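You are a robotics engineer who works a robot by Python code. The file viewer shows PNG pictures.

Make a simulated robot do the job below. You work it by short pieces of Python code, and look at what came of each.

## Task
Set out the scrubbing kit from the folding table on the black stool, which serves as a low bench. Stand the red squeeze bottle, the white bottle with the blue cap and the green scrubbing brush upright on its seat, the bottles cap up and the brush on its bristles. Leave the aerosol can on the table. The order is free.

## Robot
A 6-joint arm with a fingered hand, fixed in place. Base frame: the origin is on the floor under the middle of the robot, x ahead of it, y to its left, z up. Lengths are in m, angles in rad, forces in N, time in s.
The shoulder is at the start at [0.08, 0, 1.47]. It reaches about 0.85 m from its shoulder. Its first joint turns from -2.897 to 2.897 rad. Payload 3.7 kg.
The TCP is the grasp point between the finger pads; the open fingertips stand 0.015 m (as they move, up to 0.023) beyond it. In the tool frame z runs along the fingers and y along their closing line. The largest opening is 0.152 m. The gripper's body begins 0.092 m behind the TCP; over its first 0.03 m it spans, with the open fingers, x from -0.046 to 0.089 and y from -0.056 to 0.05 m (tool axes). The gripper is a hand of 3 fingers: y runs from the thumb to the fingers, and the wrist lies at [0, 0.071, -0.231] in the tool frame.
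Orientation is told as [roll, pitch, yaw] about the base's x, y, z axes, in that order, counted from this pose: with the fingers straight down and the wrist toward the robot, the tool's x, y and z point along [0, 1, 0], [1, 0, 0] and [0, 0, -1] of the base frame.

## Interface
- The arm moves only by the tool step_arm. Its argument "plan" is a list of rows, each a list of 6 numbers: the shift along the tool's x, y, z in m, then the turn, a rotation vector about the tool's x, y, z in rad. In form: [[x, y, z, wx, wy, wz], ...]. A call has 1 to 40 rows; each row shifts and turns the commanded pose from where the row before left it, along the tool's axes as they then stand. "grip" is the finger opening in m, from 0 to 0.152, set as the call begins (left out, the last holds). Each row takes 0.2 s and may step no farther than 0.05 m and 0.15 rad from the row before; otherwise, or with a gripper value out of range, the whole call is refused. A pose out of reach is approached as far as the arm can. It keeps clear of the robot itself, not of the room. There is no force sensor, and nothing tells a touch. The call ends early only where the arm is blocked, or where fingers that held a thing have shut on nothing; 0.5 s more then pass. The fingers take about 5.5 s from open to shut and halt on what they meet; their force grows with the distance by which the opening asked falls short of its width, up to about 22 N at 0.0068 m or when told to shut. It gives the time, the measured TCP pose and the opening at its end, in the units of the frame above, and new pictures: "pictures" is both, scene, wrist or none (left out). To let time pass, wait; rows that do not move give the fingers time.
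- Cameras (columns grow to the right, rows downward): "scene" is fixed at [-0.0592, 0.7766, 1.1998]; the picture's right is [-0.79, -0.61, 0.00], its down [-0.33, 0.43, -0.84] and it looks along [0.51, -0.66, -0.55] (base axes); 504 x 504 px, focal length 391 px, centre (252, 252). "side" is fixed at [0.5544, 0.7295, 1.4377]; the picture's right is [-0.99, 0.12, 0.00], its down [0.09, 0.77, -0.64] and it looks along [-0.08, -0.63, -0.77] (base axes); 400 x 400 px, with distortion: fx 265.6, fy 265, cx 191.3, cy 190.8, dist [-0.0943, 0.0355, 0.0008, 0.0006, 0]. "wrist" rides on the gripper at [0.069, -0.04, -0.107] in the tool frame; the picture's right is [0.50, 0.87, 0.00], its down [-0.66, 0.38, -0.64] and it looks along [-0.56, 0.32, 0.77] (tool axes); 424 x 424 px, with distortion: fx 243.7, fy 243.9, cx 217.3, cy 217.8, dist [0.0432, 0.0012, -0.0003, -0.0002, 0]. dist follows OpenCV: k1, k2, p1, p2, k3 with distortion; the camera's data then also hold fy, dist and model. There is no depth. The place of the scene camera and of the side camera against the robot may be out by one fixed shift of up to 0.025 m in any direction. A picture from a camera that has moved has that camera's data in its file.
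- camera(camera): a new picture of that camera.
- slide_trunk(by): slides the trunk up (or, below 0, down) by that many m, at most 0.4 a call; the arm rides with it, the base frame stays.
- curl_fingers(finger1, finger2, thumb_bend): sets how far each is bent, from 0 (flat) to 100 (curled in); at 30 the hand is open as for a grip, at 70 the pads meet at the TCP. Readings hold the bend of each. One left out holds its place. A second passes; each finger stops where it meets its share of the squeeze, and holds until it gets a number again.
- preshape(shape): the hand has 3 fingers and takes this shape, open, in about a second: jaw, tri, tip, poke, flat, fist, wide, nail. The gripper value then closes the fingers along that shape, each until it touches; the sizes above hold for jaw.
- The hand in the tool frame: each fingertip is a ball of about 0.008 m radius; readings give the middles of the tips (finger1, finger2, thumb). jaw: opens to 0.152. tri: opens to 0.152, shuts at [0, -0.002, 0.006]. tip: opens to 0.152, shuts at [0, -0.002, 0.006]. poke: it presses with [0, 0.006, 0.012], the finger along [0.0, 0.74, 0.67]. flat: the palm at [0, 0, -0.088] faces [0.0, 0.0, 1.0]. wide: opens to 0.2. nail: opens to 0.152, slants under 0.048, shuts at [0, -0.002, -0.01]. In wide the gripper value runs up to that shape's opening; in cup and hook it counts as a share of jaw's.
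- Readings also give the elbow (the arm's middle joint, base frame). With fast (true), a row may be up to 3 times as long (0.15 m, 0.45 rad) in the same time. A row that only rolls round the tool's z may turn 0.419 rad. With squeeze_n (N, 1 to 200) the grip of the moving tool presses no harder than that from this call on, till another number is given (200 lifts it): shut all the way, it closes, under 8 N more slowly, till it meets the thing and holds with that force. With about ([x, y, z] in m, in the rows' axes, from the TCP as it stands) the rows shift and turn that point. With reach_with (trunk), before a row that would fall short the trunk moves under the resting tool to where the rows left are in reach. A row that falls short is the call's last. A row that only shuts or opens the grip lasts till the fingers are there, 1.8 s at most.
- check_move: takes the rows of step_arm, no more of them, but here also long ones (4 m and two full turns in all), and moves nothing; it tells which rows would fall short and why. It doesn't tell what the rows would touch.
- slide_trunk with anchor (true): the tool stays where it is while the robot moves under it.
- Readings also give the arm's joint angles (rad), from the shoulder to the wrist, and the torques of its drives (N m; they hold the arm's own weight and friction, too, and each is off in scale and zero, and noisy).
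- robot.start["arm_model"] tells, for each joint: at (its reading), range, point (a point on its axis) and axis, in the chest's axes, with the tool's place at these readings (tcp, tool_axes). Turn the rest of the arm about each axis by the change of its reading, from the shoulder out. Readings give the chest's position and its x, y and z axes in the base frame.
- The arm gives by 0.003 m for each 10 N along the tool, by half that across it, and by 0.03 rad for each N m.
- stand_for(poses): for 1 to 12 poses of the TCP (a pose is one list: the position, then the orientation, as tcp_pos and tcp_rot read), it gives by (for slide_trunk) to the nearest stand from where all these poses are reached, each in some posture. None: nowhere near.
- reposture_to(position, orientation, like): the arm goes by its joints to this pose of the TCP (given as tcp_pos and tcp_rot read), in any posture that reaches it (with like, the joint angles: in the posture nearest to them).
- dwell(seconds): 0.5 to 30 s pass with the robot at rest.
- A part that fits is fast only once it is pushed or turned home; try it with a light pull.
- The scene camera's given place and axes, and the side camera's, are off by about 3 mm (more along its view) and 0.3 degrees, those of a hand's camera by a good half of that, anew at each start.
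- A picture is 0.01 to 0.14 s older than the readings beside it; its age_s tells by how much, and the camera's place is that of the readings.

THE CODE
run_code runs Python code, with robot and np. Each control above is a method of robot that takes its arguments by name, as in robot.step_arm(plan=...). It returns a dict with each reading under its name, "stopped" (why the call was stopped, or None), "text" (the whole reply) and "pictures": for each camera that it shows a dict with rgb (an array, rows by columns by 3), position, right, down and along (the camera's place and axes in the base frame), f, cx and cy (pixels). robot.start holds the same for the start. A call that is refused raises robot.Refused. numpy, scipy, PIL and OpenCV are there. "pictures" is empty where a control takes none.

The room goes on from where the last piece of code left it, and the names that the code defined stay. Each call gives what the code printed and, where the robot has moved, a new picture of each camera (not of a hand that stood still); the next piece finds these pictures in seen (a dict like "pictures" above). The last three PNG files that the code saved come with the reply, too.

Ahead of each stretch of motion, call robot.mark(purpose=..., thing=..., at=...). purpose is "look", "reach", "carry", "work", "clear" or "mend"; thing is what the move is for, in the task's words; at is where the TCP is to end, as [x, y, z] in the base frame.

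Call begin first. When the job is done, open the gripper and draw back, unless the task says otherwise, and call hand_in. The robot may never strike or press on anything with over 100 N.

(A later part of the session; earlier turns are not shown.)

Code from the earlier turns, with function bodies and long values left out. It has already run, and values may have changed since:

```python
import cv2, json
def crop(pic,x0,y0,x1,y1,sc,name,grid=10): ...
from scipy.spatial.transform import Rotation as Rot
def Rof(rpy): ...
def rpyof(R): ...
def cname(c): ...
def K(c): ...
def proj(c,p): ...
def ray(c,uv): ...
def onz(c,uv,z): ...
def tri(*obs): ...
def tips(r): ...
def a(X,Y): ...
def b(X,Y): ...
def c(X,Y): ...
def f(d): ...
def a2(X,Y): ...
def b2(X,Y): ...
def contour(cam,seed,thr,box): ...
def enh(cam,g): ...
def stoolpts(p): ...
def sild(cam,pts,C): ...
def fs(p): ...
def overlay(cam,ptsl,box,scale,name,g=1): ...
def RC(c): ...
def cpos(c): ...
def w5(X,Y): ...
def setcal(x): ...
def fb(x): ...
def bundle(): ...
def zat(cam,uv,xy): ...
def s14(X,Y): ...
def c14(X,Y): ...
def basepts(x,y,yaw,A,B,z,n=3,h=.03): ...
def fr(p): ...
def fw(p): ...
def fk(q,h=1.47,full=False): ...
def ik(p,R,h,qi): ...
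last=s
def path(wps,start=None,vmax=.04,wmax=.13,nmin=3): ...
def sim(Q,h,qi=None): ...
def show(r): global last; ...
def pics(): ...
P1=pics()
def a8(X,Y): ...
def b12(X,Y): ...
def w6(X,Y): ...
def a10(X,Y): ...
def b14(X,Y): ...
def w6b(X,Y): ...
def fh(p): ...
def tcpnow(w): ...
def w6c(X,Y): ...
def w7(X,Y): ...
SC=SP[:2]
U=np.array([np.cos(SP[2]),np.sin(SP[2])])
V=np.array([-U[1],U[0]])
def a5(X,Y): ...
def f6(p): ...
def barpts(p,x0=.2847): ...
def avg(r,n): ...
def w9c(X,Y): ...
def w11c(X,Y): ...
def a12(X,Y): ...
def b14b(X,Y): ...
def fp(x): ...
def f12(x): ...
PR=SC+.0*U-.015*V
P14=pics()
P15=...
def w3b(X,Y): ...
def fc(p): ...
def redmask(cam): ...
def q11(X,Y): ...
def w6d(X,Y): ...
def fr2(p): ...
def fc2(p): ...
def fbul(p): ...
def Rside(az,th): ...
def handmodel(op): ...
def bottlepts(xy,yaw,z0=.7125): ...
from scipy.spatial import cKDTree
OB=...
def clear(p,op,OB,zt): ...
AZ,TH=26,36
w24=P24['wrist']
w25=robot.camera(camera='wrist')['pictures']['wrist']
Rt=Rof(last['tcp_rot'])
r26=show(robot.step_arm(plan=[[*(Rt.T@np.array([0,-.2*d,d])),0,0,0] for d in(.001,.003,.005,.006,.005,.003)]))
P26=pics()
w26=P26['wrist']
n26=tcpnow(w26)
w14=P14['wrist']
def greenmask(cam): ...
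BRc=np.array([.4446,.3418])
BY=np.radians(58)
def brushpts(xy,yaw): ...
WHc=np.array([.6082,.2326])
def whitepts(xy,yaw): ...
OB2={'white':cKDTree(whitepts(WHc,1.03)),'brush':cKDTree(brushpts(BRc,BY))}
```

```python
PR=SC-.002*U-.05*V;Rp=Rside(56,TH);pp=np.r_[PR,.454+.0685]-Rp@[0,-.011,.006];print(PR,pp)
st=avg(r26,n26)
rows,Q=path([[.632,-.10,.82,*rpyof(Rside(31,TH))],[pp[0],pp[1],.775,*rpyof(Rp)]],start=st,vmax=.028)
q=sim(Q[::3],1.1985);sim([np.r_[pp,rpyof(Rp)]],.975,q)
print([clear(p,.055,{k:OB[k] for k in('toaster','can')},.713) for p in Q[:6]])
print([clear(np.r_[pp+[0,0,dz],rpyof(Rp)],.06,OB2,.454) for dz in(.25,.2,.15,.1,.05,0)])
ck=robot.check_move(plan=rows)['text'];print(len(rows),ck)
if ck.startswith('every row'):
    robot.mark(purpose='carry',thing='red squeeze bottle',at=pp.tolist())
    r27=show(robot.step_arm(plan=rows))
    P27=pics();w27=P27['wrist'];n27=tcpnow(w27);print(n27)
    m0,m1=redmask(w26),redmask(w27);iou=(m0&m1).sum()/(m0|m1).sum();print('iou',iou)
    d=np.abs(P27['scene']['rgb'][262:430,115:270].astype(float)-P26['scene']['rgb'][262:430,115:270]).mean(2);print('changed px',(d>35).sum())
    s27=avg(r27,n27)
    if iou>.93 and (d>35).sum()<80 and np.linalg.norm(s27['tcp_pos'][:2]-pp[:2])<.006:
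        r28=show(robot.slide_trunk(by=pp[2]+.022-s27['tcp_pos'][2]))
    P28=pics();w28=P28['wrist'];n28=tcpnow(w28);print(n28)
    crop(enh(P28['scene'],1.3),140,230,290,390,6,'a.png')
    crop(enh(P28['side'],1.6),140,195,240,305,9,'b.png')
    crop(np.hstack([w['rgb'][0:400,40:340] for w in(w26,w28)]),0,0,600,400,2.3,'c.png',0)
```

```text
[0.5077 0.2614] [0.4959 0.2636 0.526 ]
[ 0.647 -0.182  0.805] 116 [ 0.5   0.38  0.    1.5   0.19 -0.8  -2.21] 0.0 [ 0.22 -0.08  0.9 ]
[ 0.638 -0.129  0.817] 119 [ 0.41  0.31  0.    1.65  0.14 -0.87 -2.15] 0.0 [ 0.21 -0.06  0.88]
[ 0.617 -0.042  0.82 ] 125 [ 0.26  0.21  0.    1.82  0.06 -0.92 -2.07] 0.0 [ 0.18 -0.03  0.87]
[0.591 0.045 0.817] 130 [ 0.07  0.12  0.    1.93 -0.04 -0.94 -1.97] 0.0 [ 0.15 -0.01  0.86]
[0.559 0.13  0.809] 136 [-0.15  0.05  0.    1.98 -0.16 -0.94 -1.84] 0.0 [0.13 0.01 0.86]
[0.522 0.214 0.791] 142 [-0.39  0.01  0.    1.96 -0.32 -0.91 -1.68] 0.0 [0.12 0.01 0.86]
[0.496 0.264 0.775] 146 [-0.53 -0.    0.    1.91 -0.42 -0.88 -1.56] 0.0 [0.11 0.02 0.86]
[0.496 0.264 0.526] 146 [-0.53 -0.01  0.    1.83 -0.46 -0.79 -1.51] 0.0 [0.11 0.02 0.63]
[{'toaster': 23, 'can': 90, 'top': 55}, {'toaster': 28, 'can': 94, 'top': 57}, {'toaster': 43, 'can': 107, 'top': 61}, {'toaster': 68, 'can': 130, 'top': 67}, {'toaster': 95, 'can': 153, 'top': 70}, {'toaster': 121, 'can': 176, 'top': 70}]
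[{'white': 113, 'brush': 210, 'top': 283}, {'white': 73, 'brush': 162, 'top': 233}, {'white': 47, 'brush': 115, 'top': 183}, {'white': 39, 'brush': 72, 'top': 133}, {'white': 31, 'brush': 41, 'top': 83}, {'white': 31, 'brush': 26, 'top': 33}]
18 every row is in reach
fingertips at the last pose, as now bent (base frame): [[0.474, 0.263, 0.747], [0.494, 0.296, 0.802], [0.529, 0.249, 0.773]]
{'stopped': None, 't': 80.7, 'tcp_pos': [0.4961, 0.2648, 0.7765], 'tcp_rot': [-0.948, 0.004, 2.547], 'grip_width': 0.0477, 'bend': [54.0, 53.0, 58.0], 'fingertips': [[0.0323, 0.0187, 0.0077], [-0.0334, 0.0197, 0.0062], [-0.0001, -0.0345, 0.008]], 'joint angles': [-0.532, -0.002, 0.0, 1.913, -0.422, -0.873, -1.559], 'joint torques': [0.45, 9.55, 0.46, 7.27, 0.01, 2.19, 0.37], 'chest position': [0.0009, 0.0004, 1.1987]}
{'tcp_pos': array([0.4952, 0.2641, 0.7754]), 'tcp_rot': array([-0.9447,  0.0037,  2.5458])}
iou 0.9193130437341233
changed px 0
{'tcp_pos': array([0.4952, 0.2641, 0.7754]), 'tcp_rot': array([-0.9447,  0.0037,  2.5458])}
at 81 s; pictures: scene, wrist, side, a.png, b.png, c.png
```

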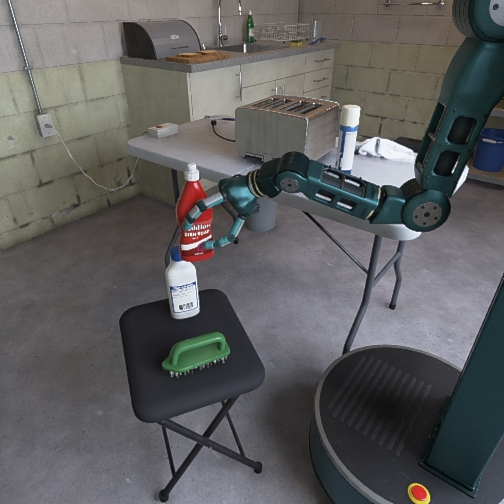

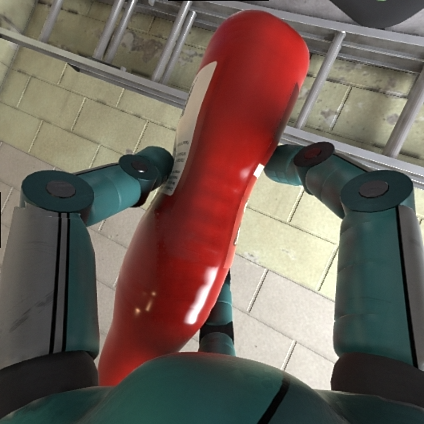

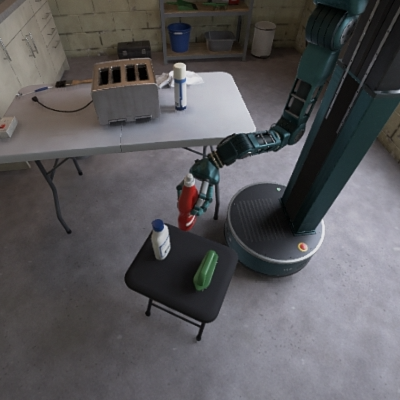

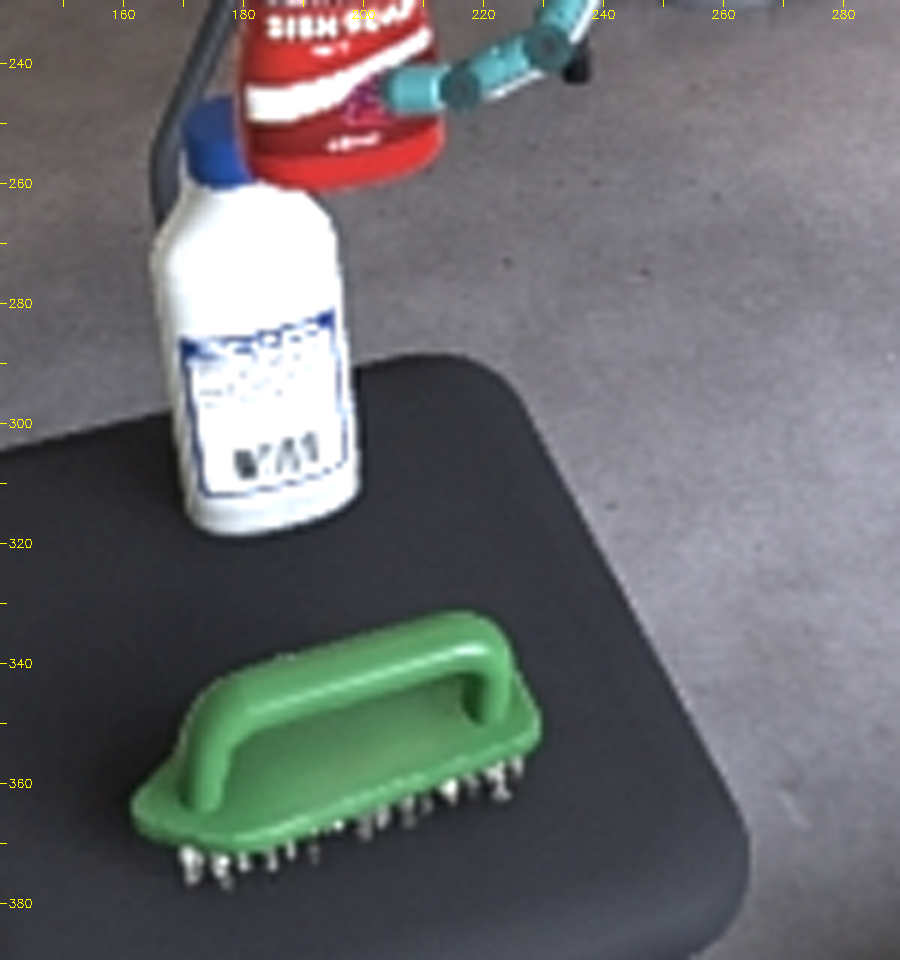

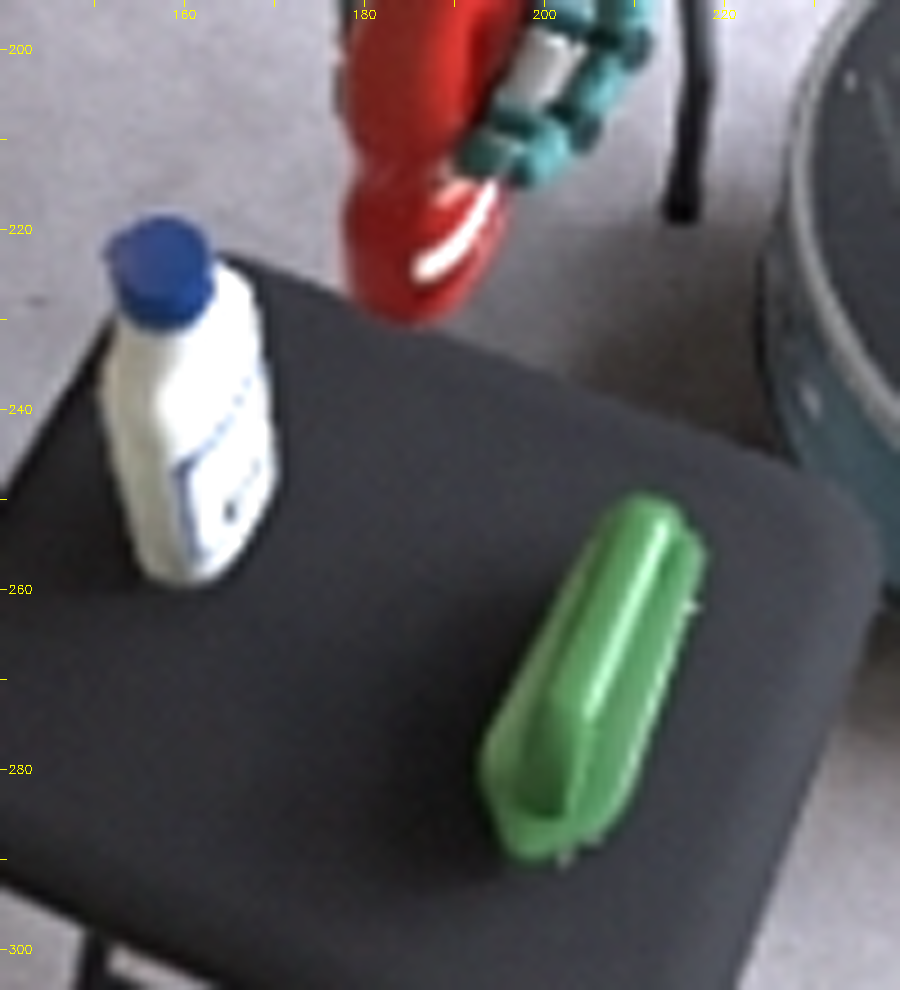

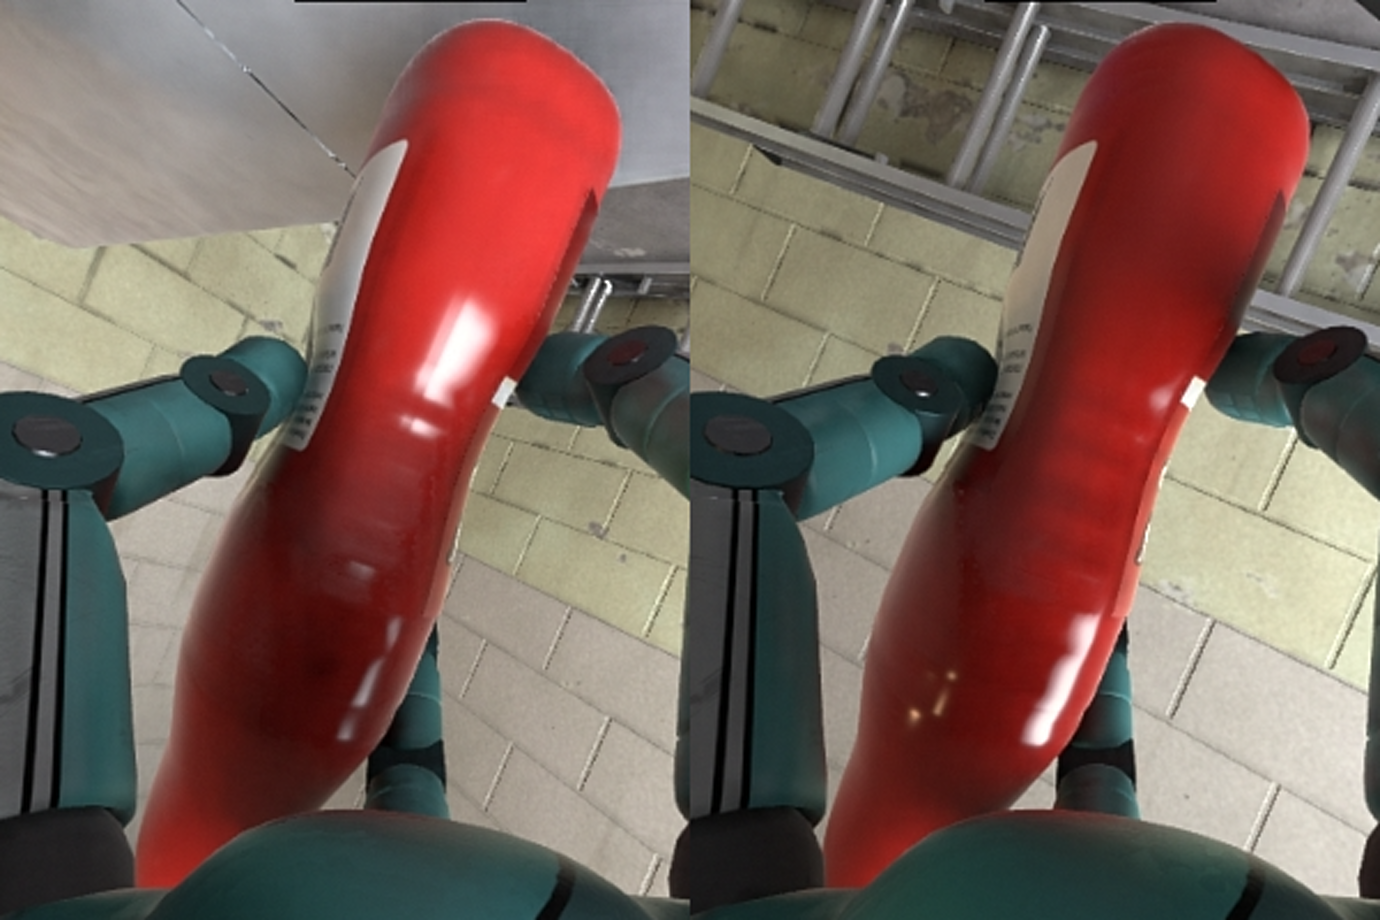

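```python
r28=show(robot.slide_trunk(by=pp[2]+.02-s27['tcp_pos'][2]))
P28=pics();w28=P28['wrist'];n28=tcpnow(w28);print(n28)
s28=avg(r28,n28);c28=s28['tcp_pos']+Rof(s28['tcp_rot'])@[0,-.011,.006];print(c28)
mp=bottlepts(c28[:2],np.radians(59),c28[2]-.0685).reshape(-1,60,3)[[0,34,64,74],::3].reshape(-1,3)
overlay(P28['scene'],mp,(160,230,260,360),8,'a.png',1.2)
overlay(P28['side'],mp,(150,205,220,280),13,'b.png',1.6)
overlay(w28,mp,(0,0,424,424),2.5,'c.png')
```

```text
{'stopped': None, 't': 84.3, 'tcp_pos': [0.4965, 0.2647, 0.5469], 'tcp_rot': [-0.948, 0.002, 2.547], 'grip_width': 0.0478, 'bend': [54.0, 54.0, 58.0], 'fingertips': [[0.0323, 0.0187, 0.0077], [-0.0327, 0.0193, 0.0082], [0.0001, -0.0352, 0.0087]], 'joint angles': [-0.531, -0.002, 0.0, 1.918, -0.419, -0.876, -1.564], 'joint torques': [0.35, 9.39, 0.42, 7.35, 0.0, 2.26, 0.34], 'chest position': [0.0011, -0.0003, 0.9686]}
{'tcp_pos': array([0.4933, 0.2621, 0.5454]), 'tcp_rot': array([-0.946 ,  0.0034,  2.5463])}
[0.5067 0.2613 0.5427]
at 84 s; pictures: scene, wrist, side, a.png, b.png, c.png
```

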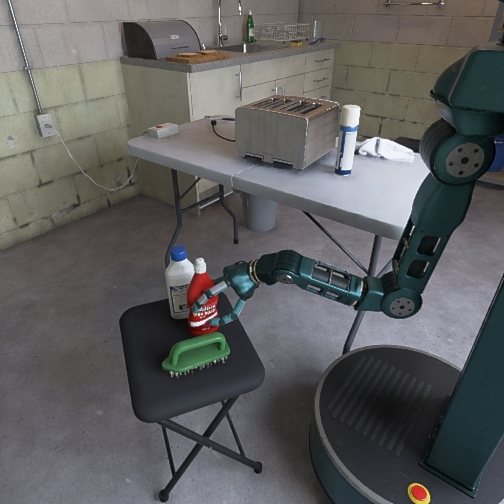

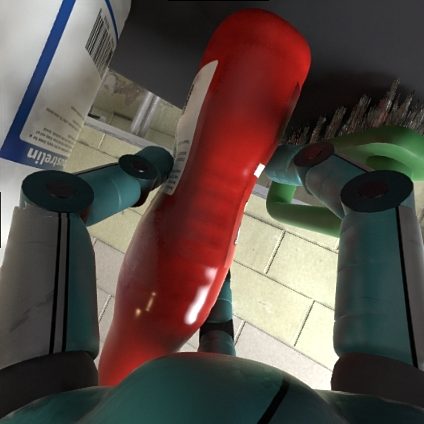

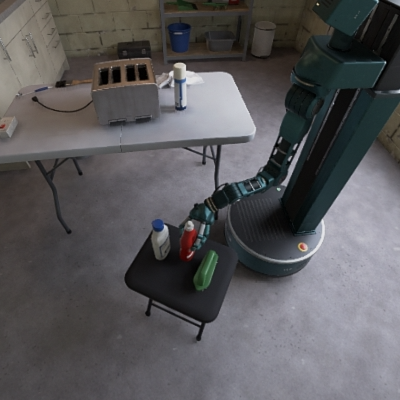

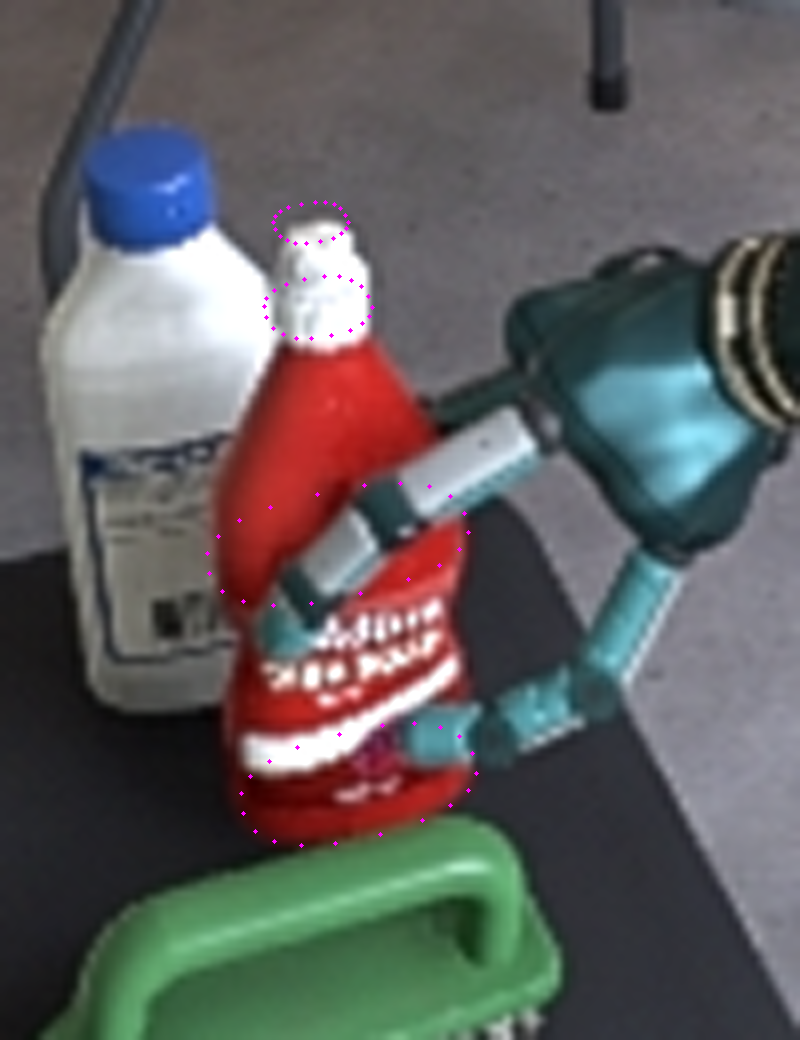

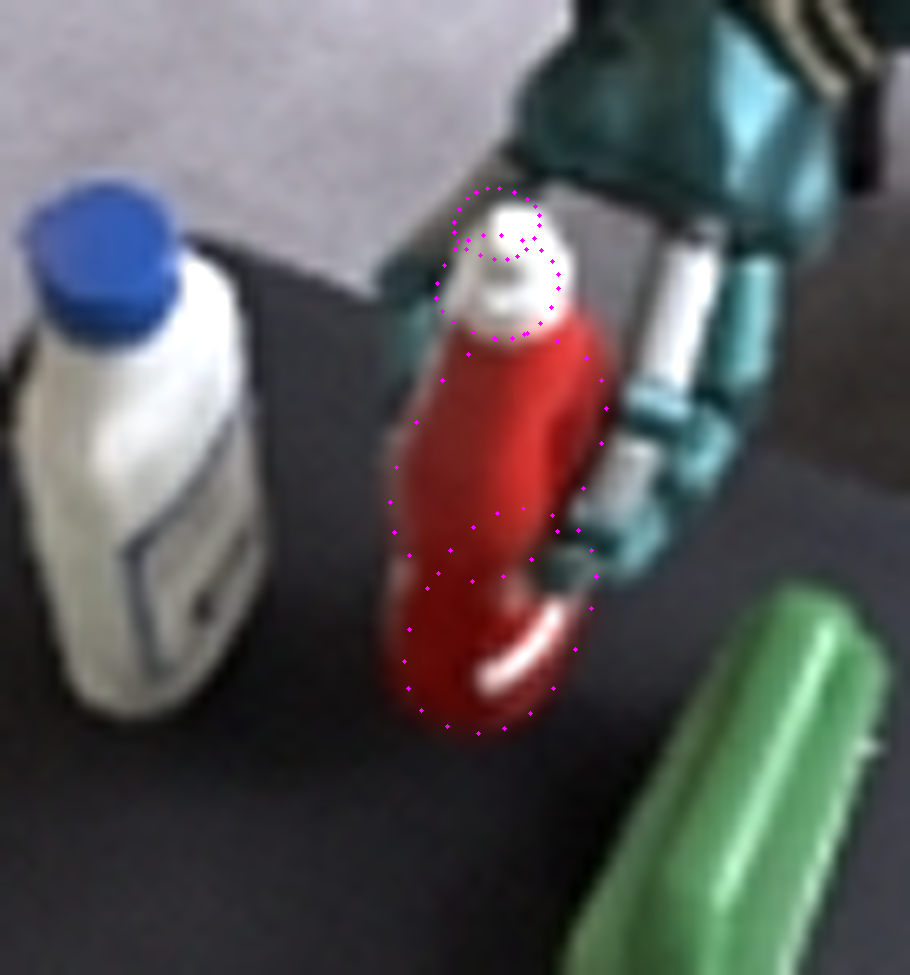

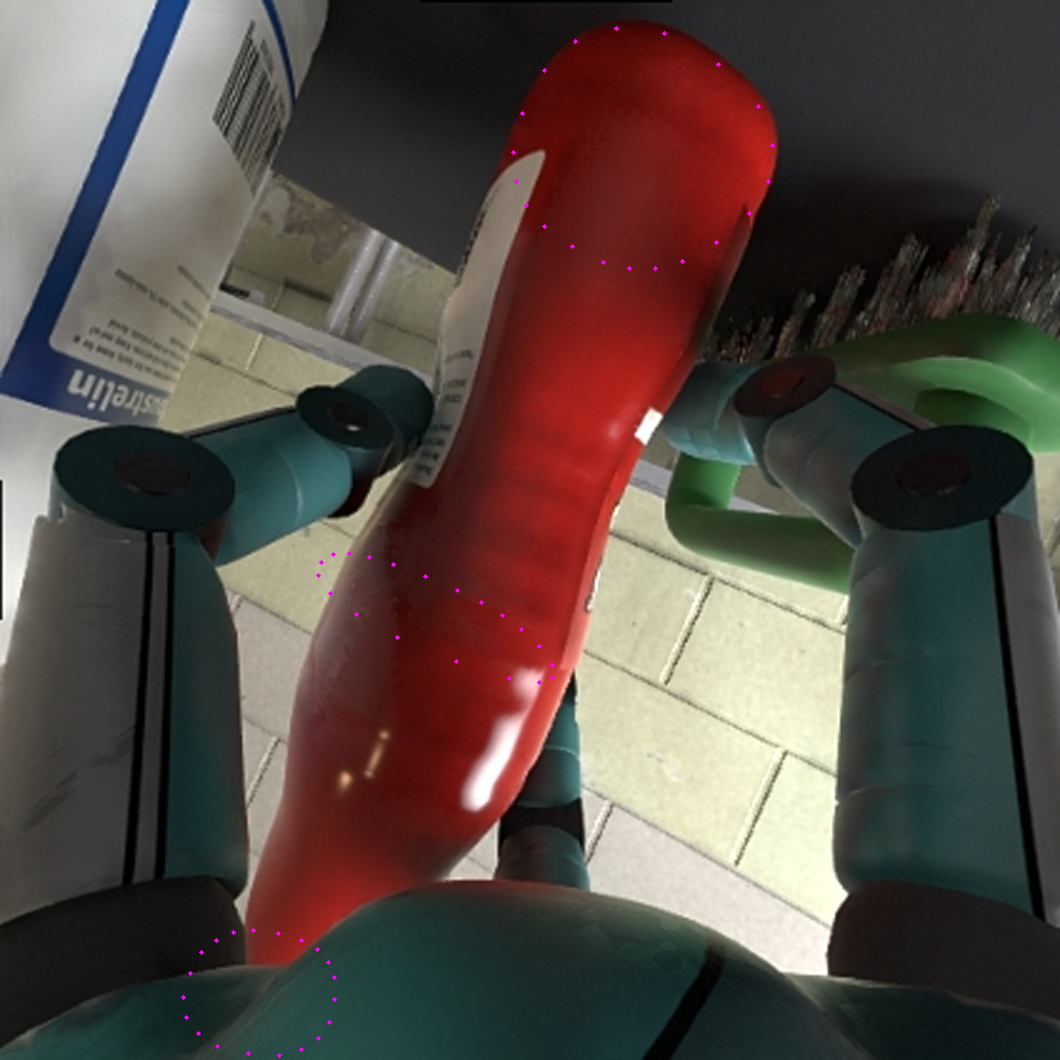

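```python
Rn=Rot.from_rotvec(.026*np.r_[V,0]).as_matrix()@Rof(s28['tcp_rot'])
rows,Q=path([[*(s28['tcp_pos']-[0,0,.012]),*rpyof(Rn)],[*(s28['tcp_pos']-[0,0,.0215]),*rpyof(Rn)]],start=s28,vmax=.006)
r29=show(robot.step_arm(plan=rows))
P29=pics();w29=P29['wrist'];n29=tcpnow(w29);print(n29)
s29=avg(r29,n29);c29=s29['tcp_pos']+Rof(s29['tcp_rot'])@[0,-.011,.006];print(c29)
mp=bottlepts(c29[:2],np.radians(59),.454).reshape(-1,60,3)[[0,34,64,74],::3].reshape(-1,3)
overlay(P29['side'],mp,(150,205,220,280),13,'b.png',1.6)
overlay(w29,mp,(0,0,424,424),2.5,'c.png',1.5)
```

```text
{'stopped': None, 't': 85.9, 'tcp_pos': [0.4966, 0.2632, 0.5271], 'tcp_rot': [-0.946, -0.024, 2.548], 'grip_width': 0.0477, 'bend': [55.0, 54.0, 58.0], 'fingertips': [[0.0323, 0.0195, 0.0072], [-0.0327, 0.0193, 0.0082], [0.0001, -0.0352, 0.0087]], 'joint angles': [-0.518, -0.005, 0.0, 1.845, -0.412, -0.819, -1.536], 'joint torques': [-0.48, 7.39, 0.35, 5.53, 0.0, 1.31, 0.13], 'chest position': [0.0005, 0.0009, 0.9688]}
{'tcp_pos': array([0.4937, 0.263 , 0.5248]), 'tcp_rot': array([-0.9463, -0.0223,  2.5465])}
[0.5069 0.261  0.5222]
at 86 s; pictures: scene, wrist, side, b.png, c.png
```

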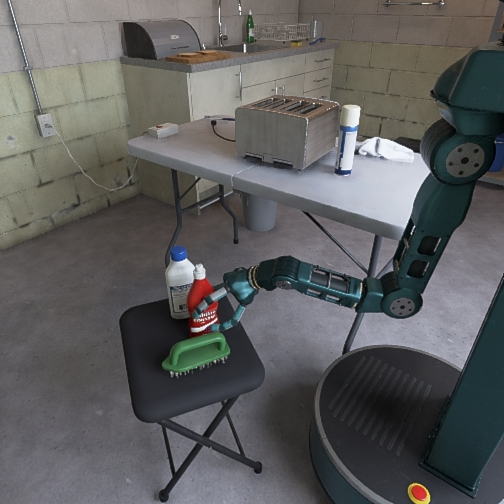

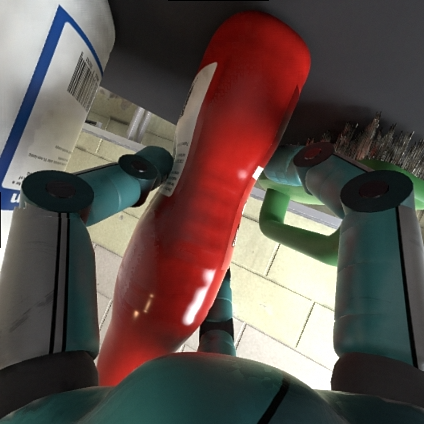

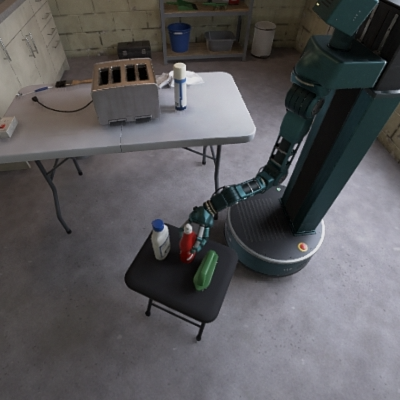

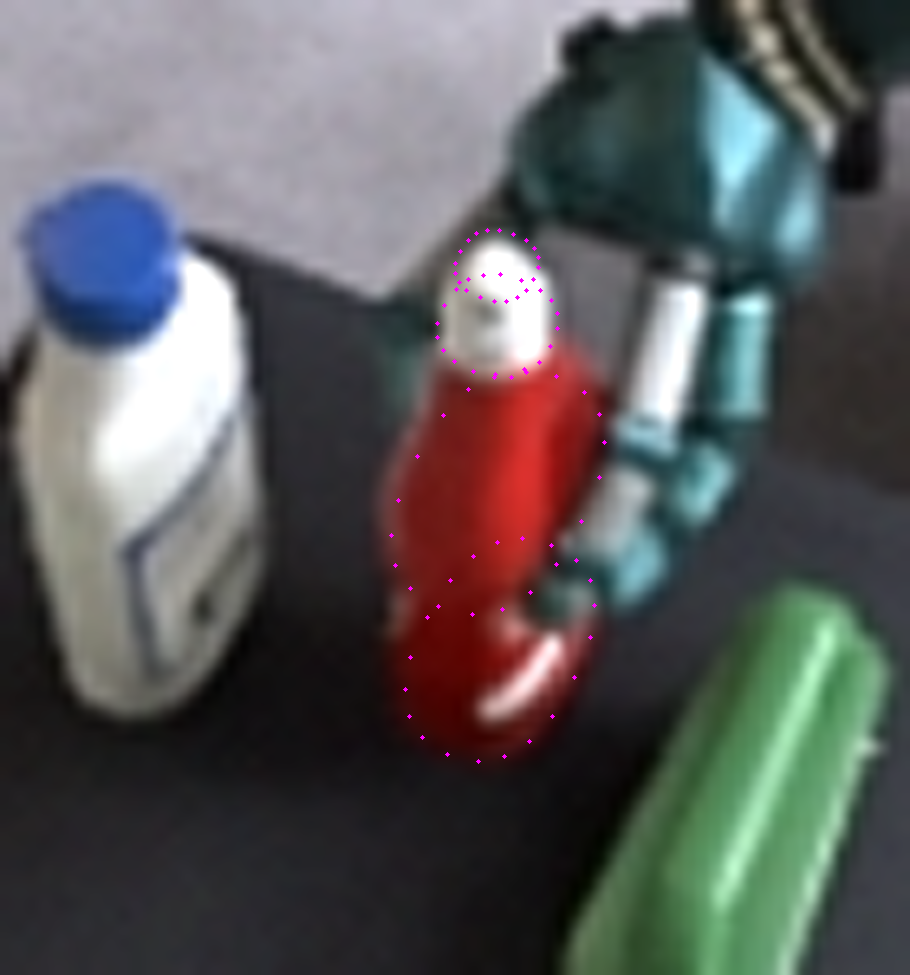

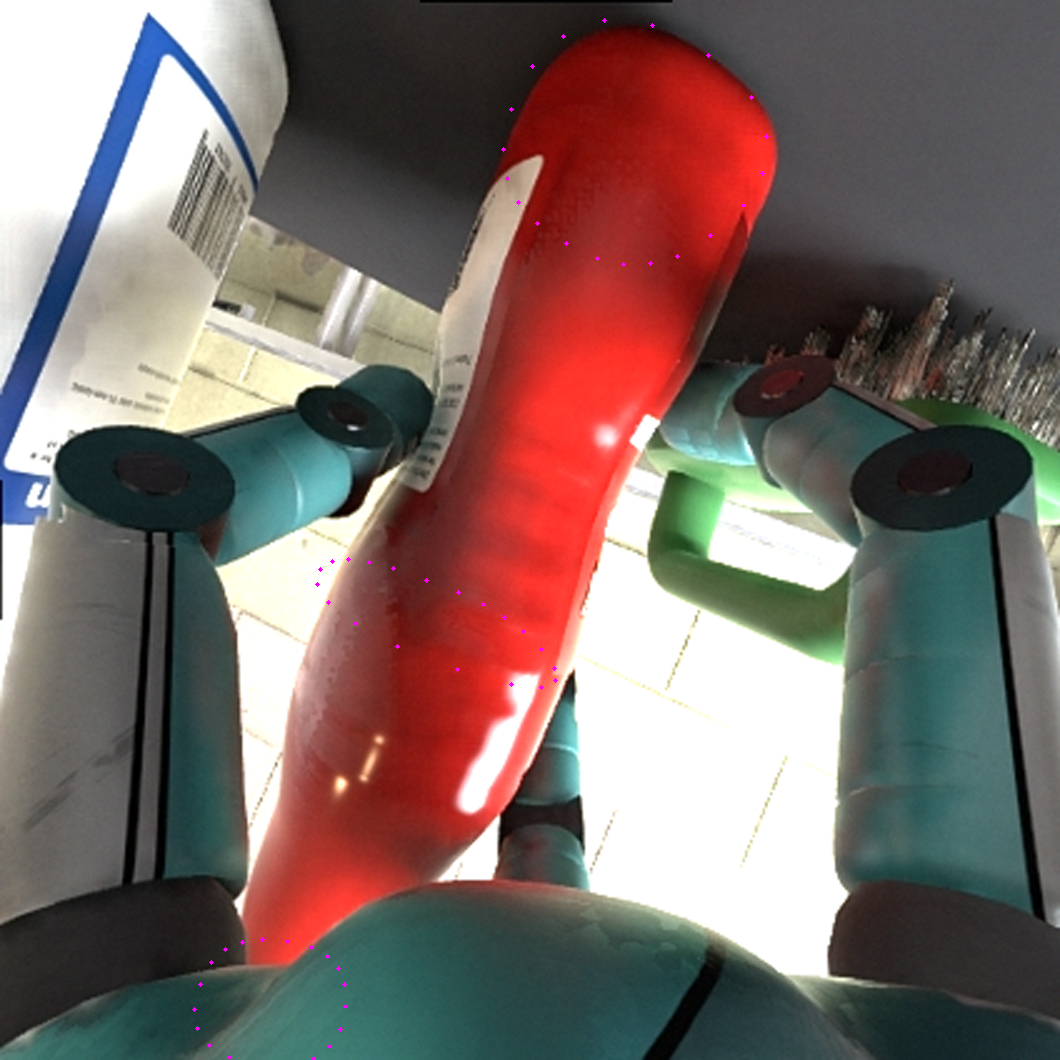

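```python
Rn=Rof(s29['tcp_rot']);cr=s29['tcp_pos']+Rn@[0,-.009,.006]
OB2['red']=cKDTree(bottlepts(cr[:2],np.radians(59),.454));p=s29['tcp_pos'];o=s29['tcp_rot'];f_=np.r_[V,0];l_=np.r_[-U,0]
rows,Q=path([[*(p-.015*f_+.005*l_+[0,0,.008]),*o],[*(p-.06*f_+.006*l_+[0,0,.03]),*o],[*(p-.13*f_+.006*l_+[0,0,.085]),*o]],start=s29,vmax=.022)
cl=[clear(x,.1,OB2,.454) for x in Q];print(*cl,sep='\n')
ck=robot.check_move(plan=rows)['text'];print(ck)
if ck.startswith('every row') and min(min(c_.values()) for c_ in cl)>=6:
    robot.mark(purpose='clear',thing='red squeeze bottle',at=Q[-1,:3].tolist())
    r30=show(robot.step_arm(plan=[[0]*6],grip=.1))
    if r30['grip_width']>.092: r31=show(robot.step_arm(plan=rows))
PF=pics()
crop(enh(PF['scene'],1.3),110,225,290,430,5,'a.png')
crop(enh(PF['side'],1.6),115,195,245,330,7,'b.png')
crop(PF['wrist'],0,0,424,424,2.5,'c.png',0)
```

```text
{'white': 14, 'brush': 15, 'red': 6, 'top': 20}
{'white': 18, 'brush': 16, 'red': 7, 'top': 22}
{'white': 28, 'brush': 17, 'red': 8, 'top': 28}
{'white': 44, 'brush': 31, 'red': 9, 'top': 38}
{'white': 59, 'brush': 52, 'red': 13, 'top': 49}
{'white': 75, 'brush': 75, 'red': 26, 'top': 62}
{'white': 91, 'brush': 97, 'red': 43, 'top': 76}
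{'white': 108, 'brush': 118, 'red': 63, 'top': 91}
{'white': 117, 'brush': 131, 'red': 75, 'top': 101}
{'white': 121, 'brush': 135, 'red': 79, 'top': 105}
every row is in reach
fingertips at the last pose, as now bent (base frame): [[0.401, 0.155, 0.582], [0.423, 0.186, 0.634], [0.457, 0.141, 0.606]]
{'stopped': None, 't': 87.0, 'tcp_pos': [0.4964, 0.2633, 0.5268], 'tcp_rot': [-0.946, -0.02, 2.547], 'grip_width': 0.0996, 'bend': [44.0, 43.0, 44.0], 'fingertips': [[0.0499, 0.0289, 0.0055], [-0.051, 0.0288, 0.0057], [0.0006, -0.0594, 0.0061]], 'joint angles': [-0.52, -0.005, 0.0, 1.845, -0.414, -0.817, -1.536], 'joint torques': [-0.12, 6.25, 0.58, 4.89, -0.11, 1.01, 0.08], 'chest position': [0.0004, 0.0009, 0.9687]}
{'stopped': None, 't': 89.4, 'tcp_pos': [0.424, 0.155, 0.614], 'tcp_rot': [-0.946, -0.02, 2.547], 'grip_width': 0.0998, 'bend': [44.0, 44.0, 44.0], 'fingertips': [[0.0499, 0.0289, 0.0055], [-0.051, 0.0288, 0.0057], [0.0006, -0.0594, 0.0061]], 'joint angles': [-0.199, -0.241, 0.0, 2.419, -0.016, -1.086, -1.972], 'joint torques': [0.11, 2.31, 0.44, 4.47, 0.15, 1.05, 0.04], 'chest position': [0.0004, 0.0009, 0.9687]}
at 89 s; pictures: scene, wrist, side, a.png, b.png, c.png
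```

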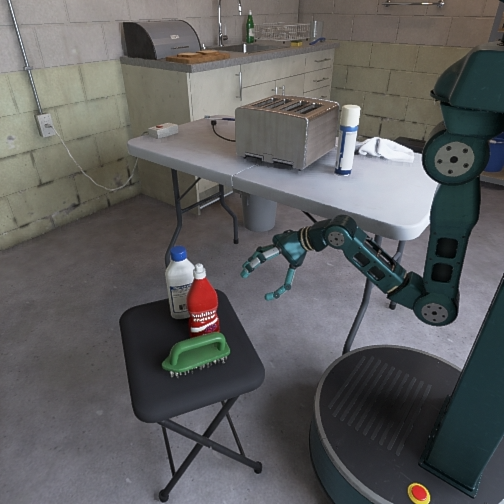

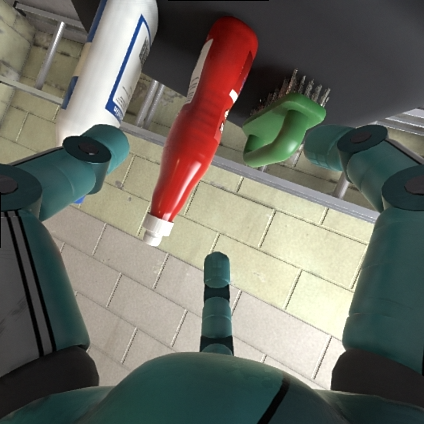

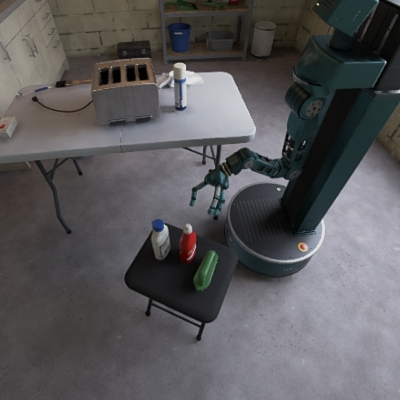

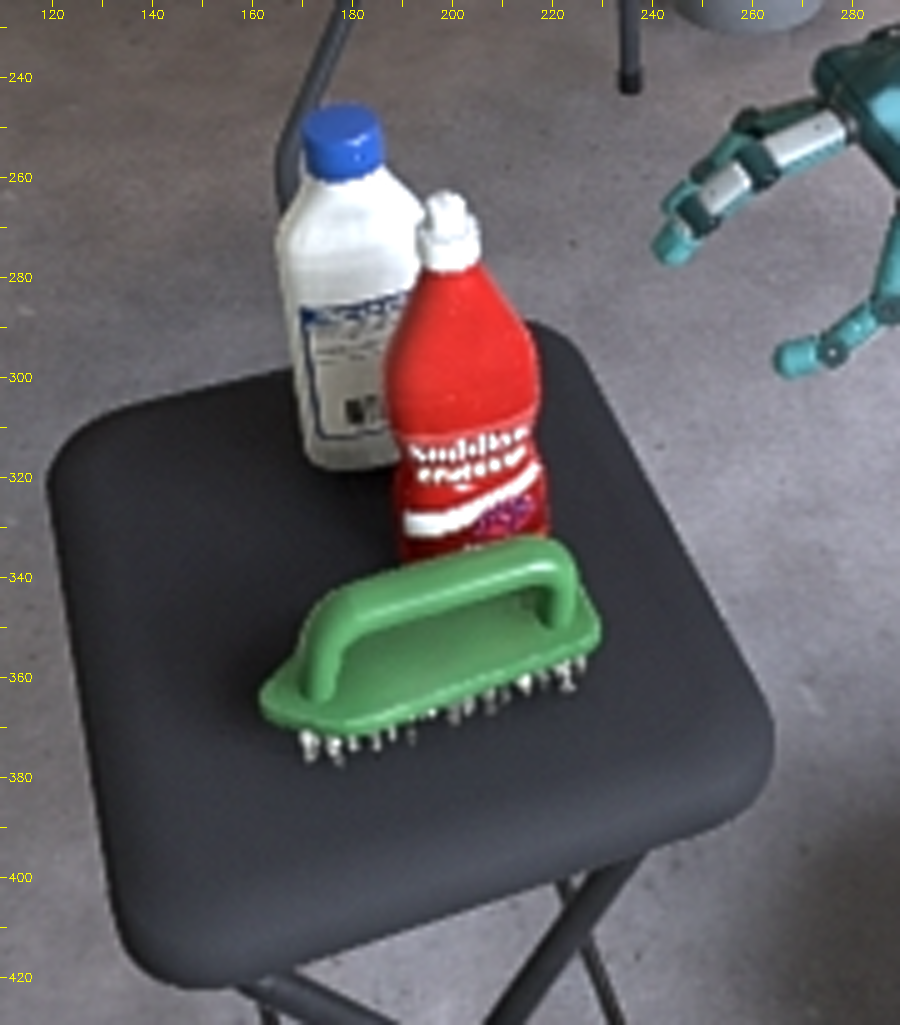

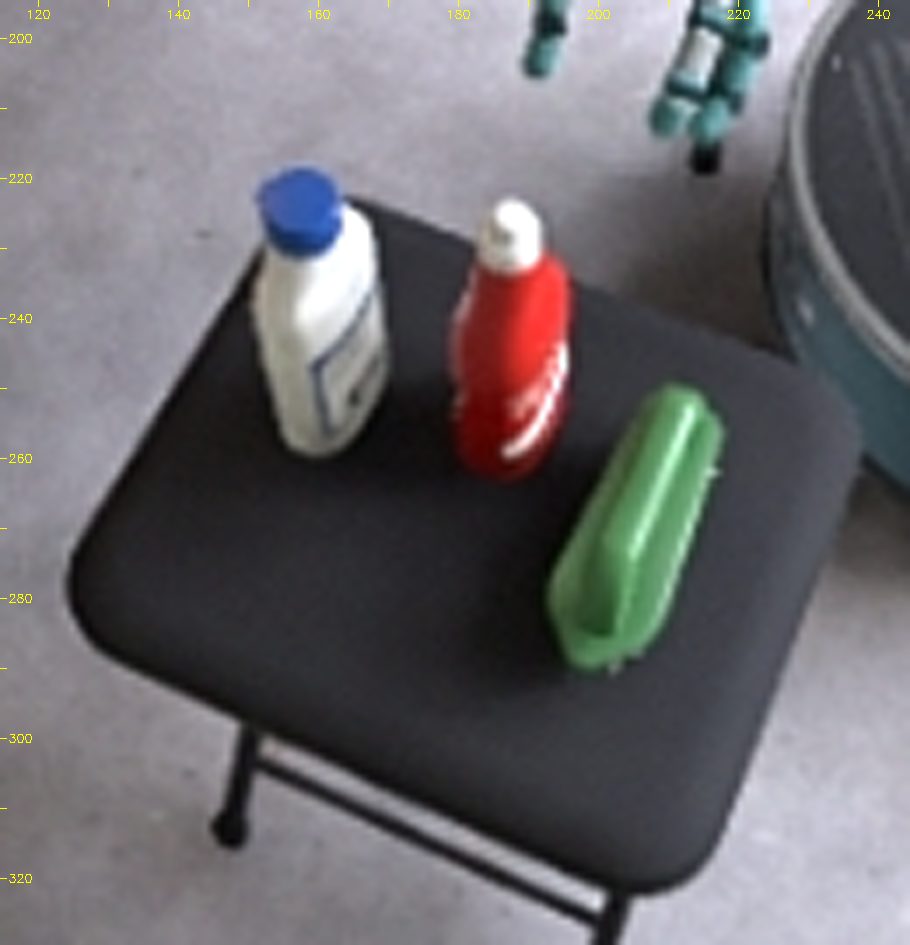

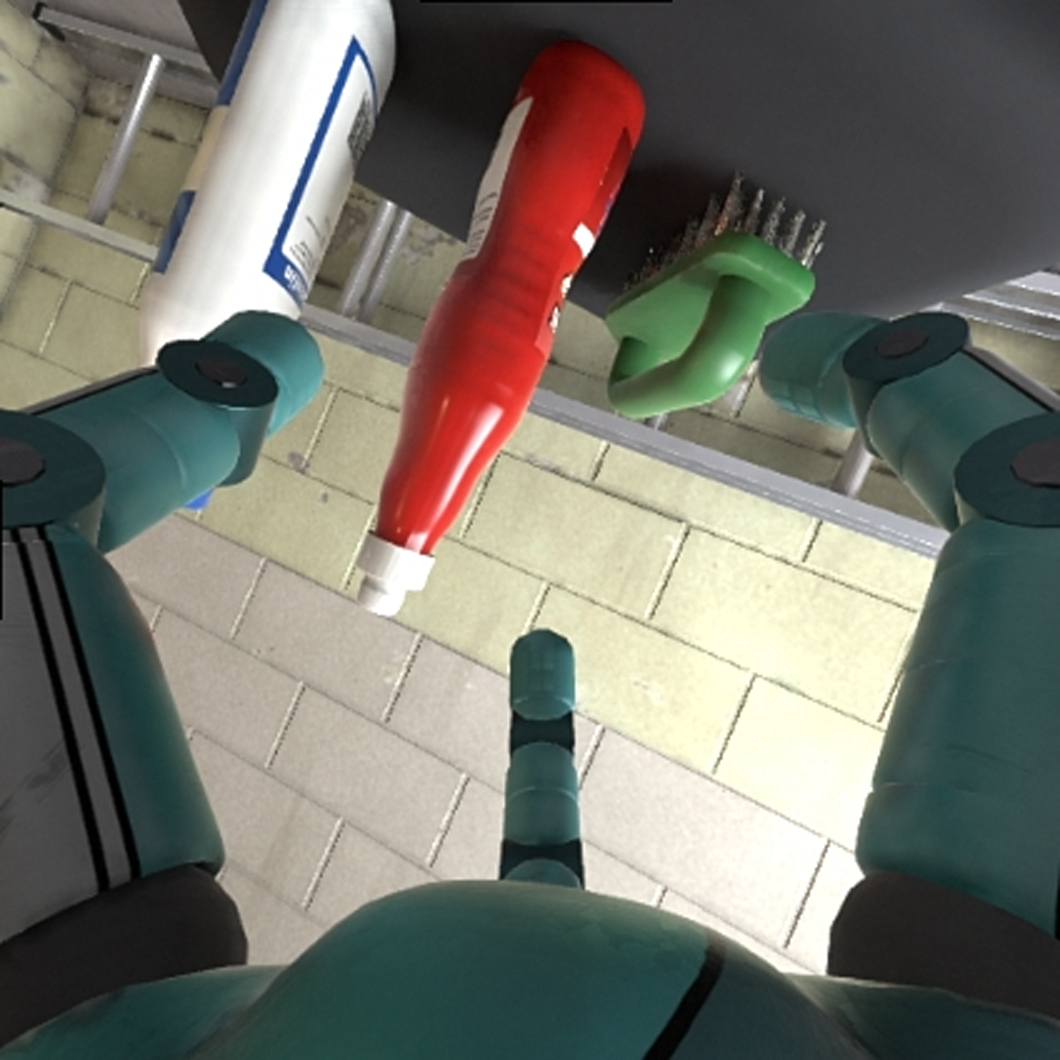

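```python
PG=pics()
crop(np.vstack([P_['side']['rgb'][50:160,0:270] for P_ in(P1,PG)]),0,0,270,220,4,'a.png',0)
crop(PG['wrist'],125,195,190,260,12,'b.png',0)
print((np.abs(PG['scene']['rgb'][240:430,110:235].astype(float)-PF['scene']['rgb'][240:430,110:235]).mean(2)>30).sum())
```

```text
0
at 89 s; pictures: a.png, b.png
```

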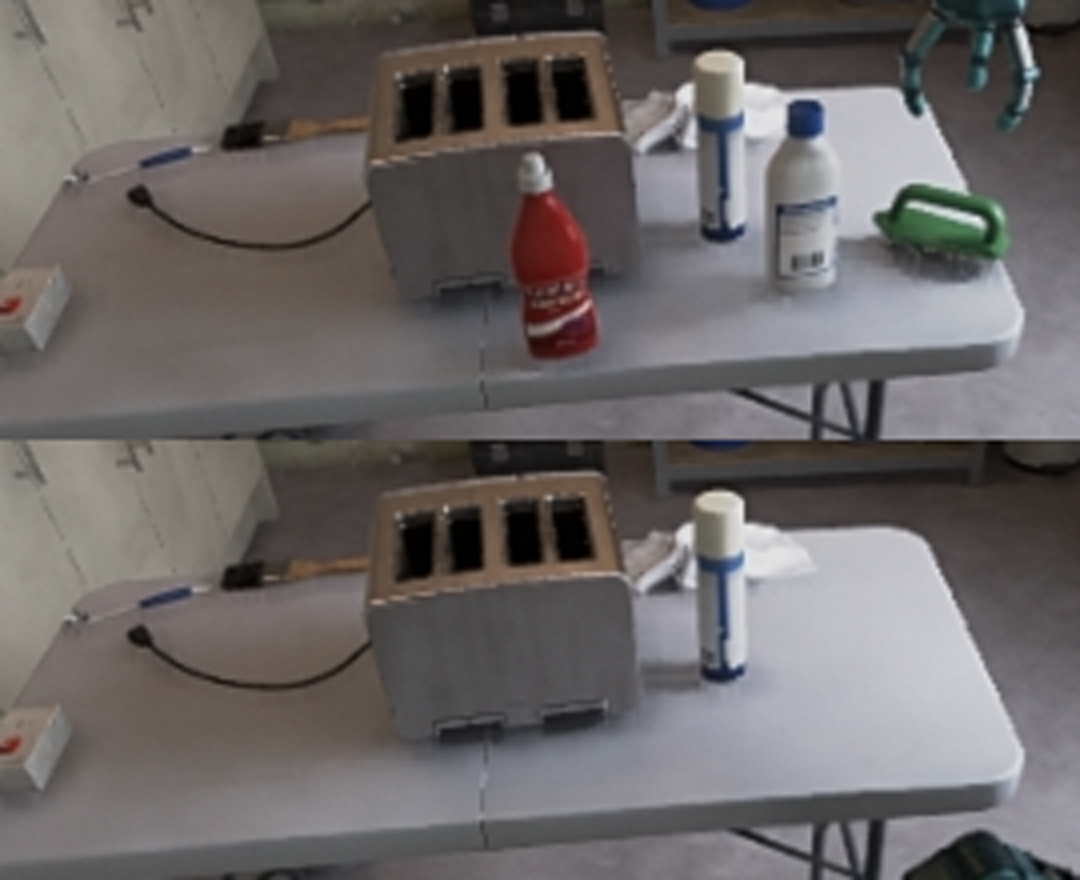

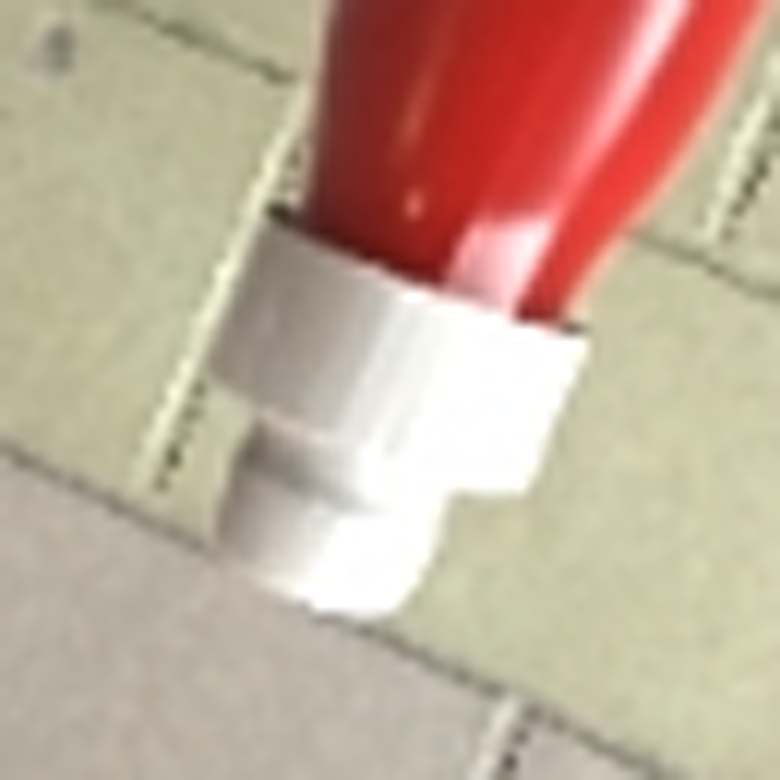

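Request:
hand_in()

```text
Handed in.
```

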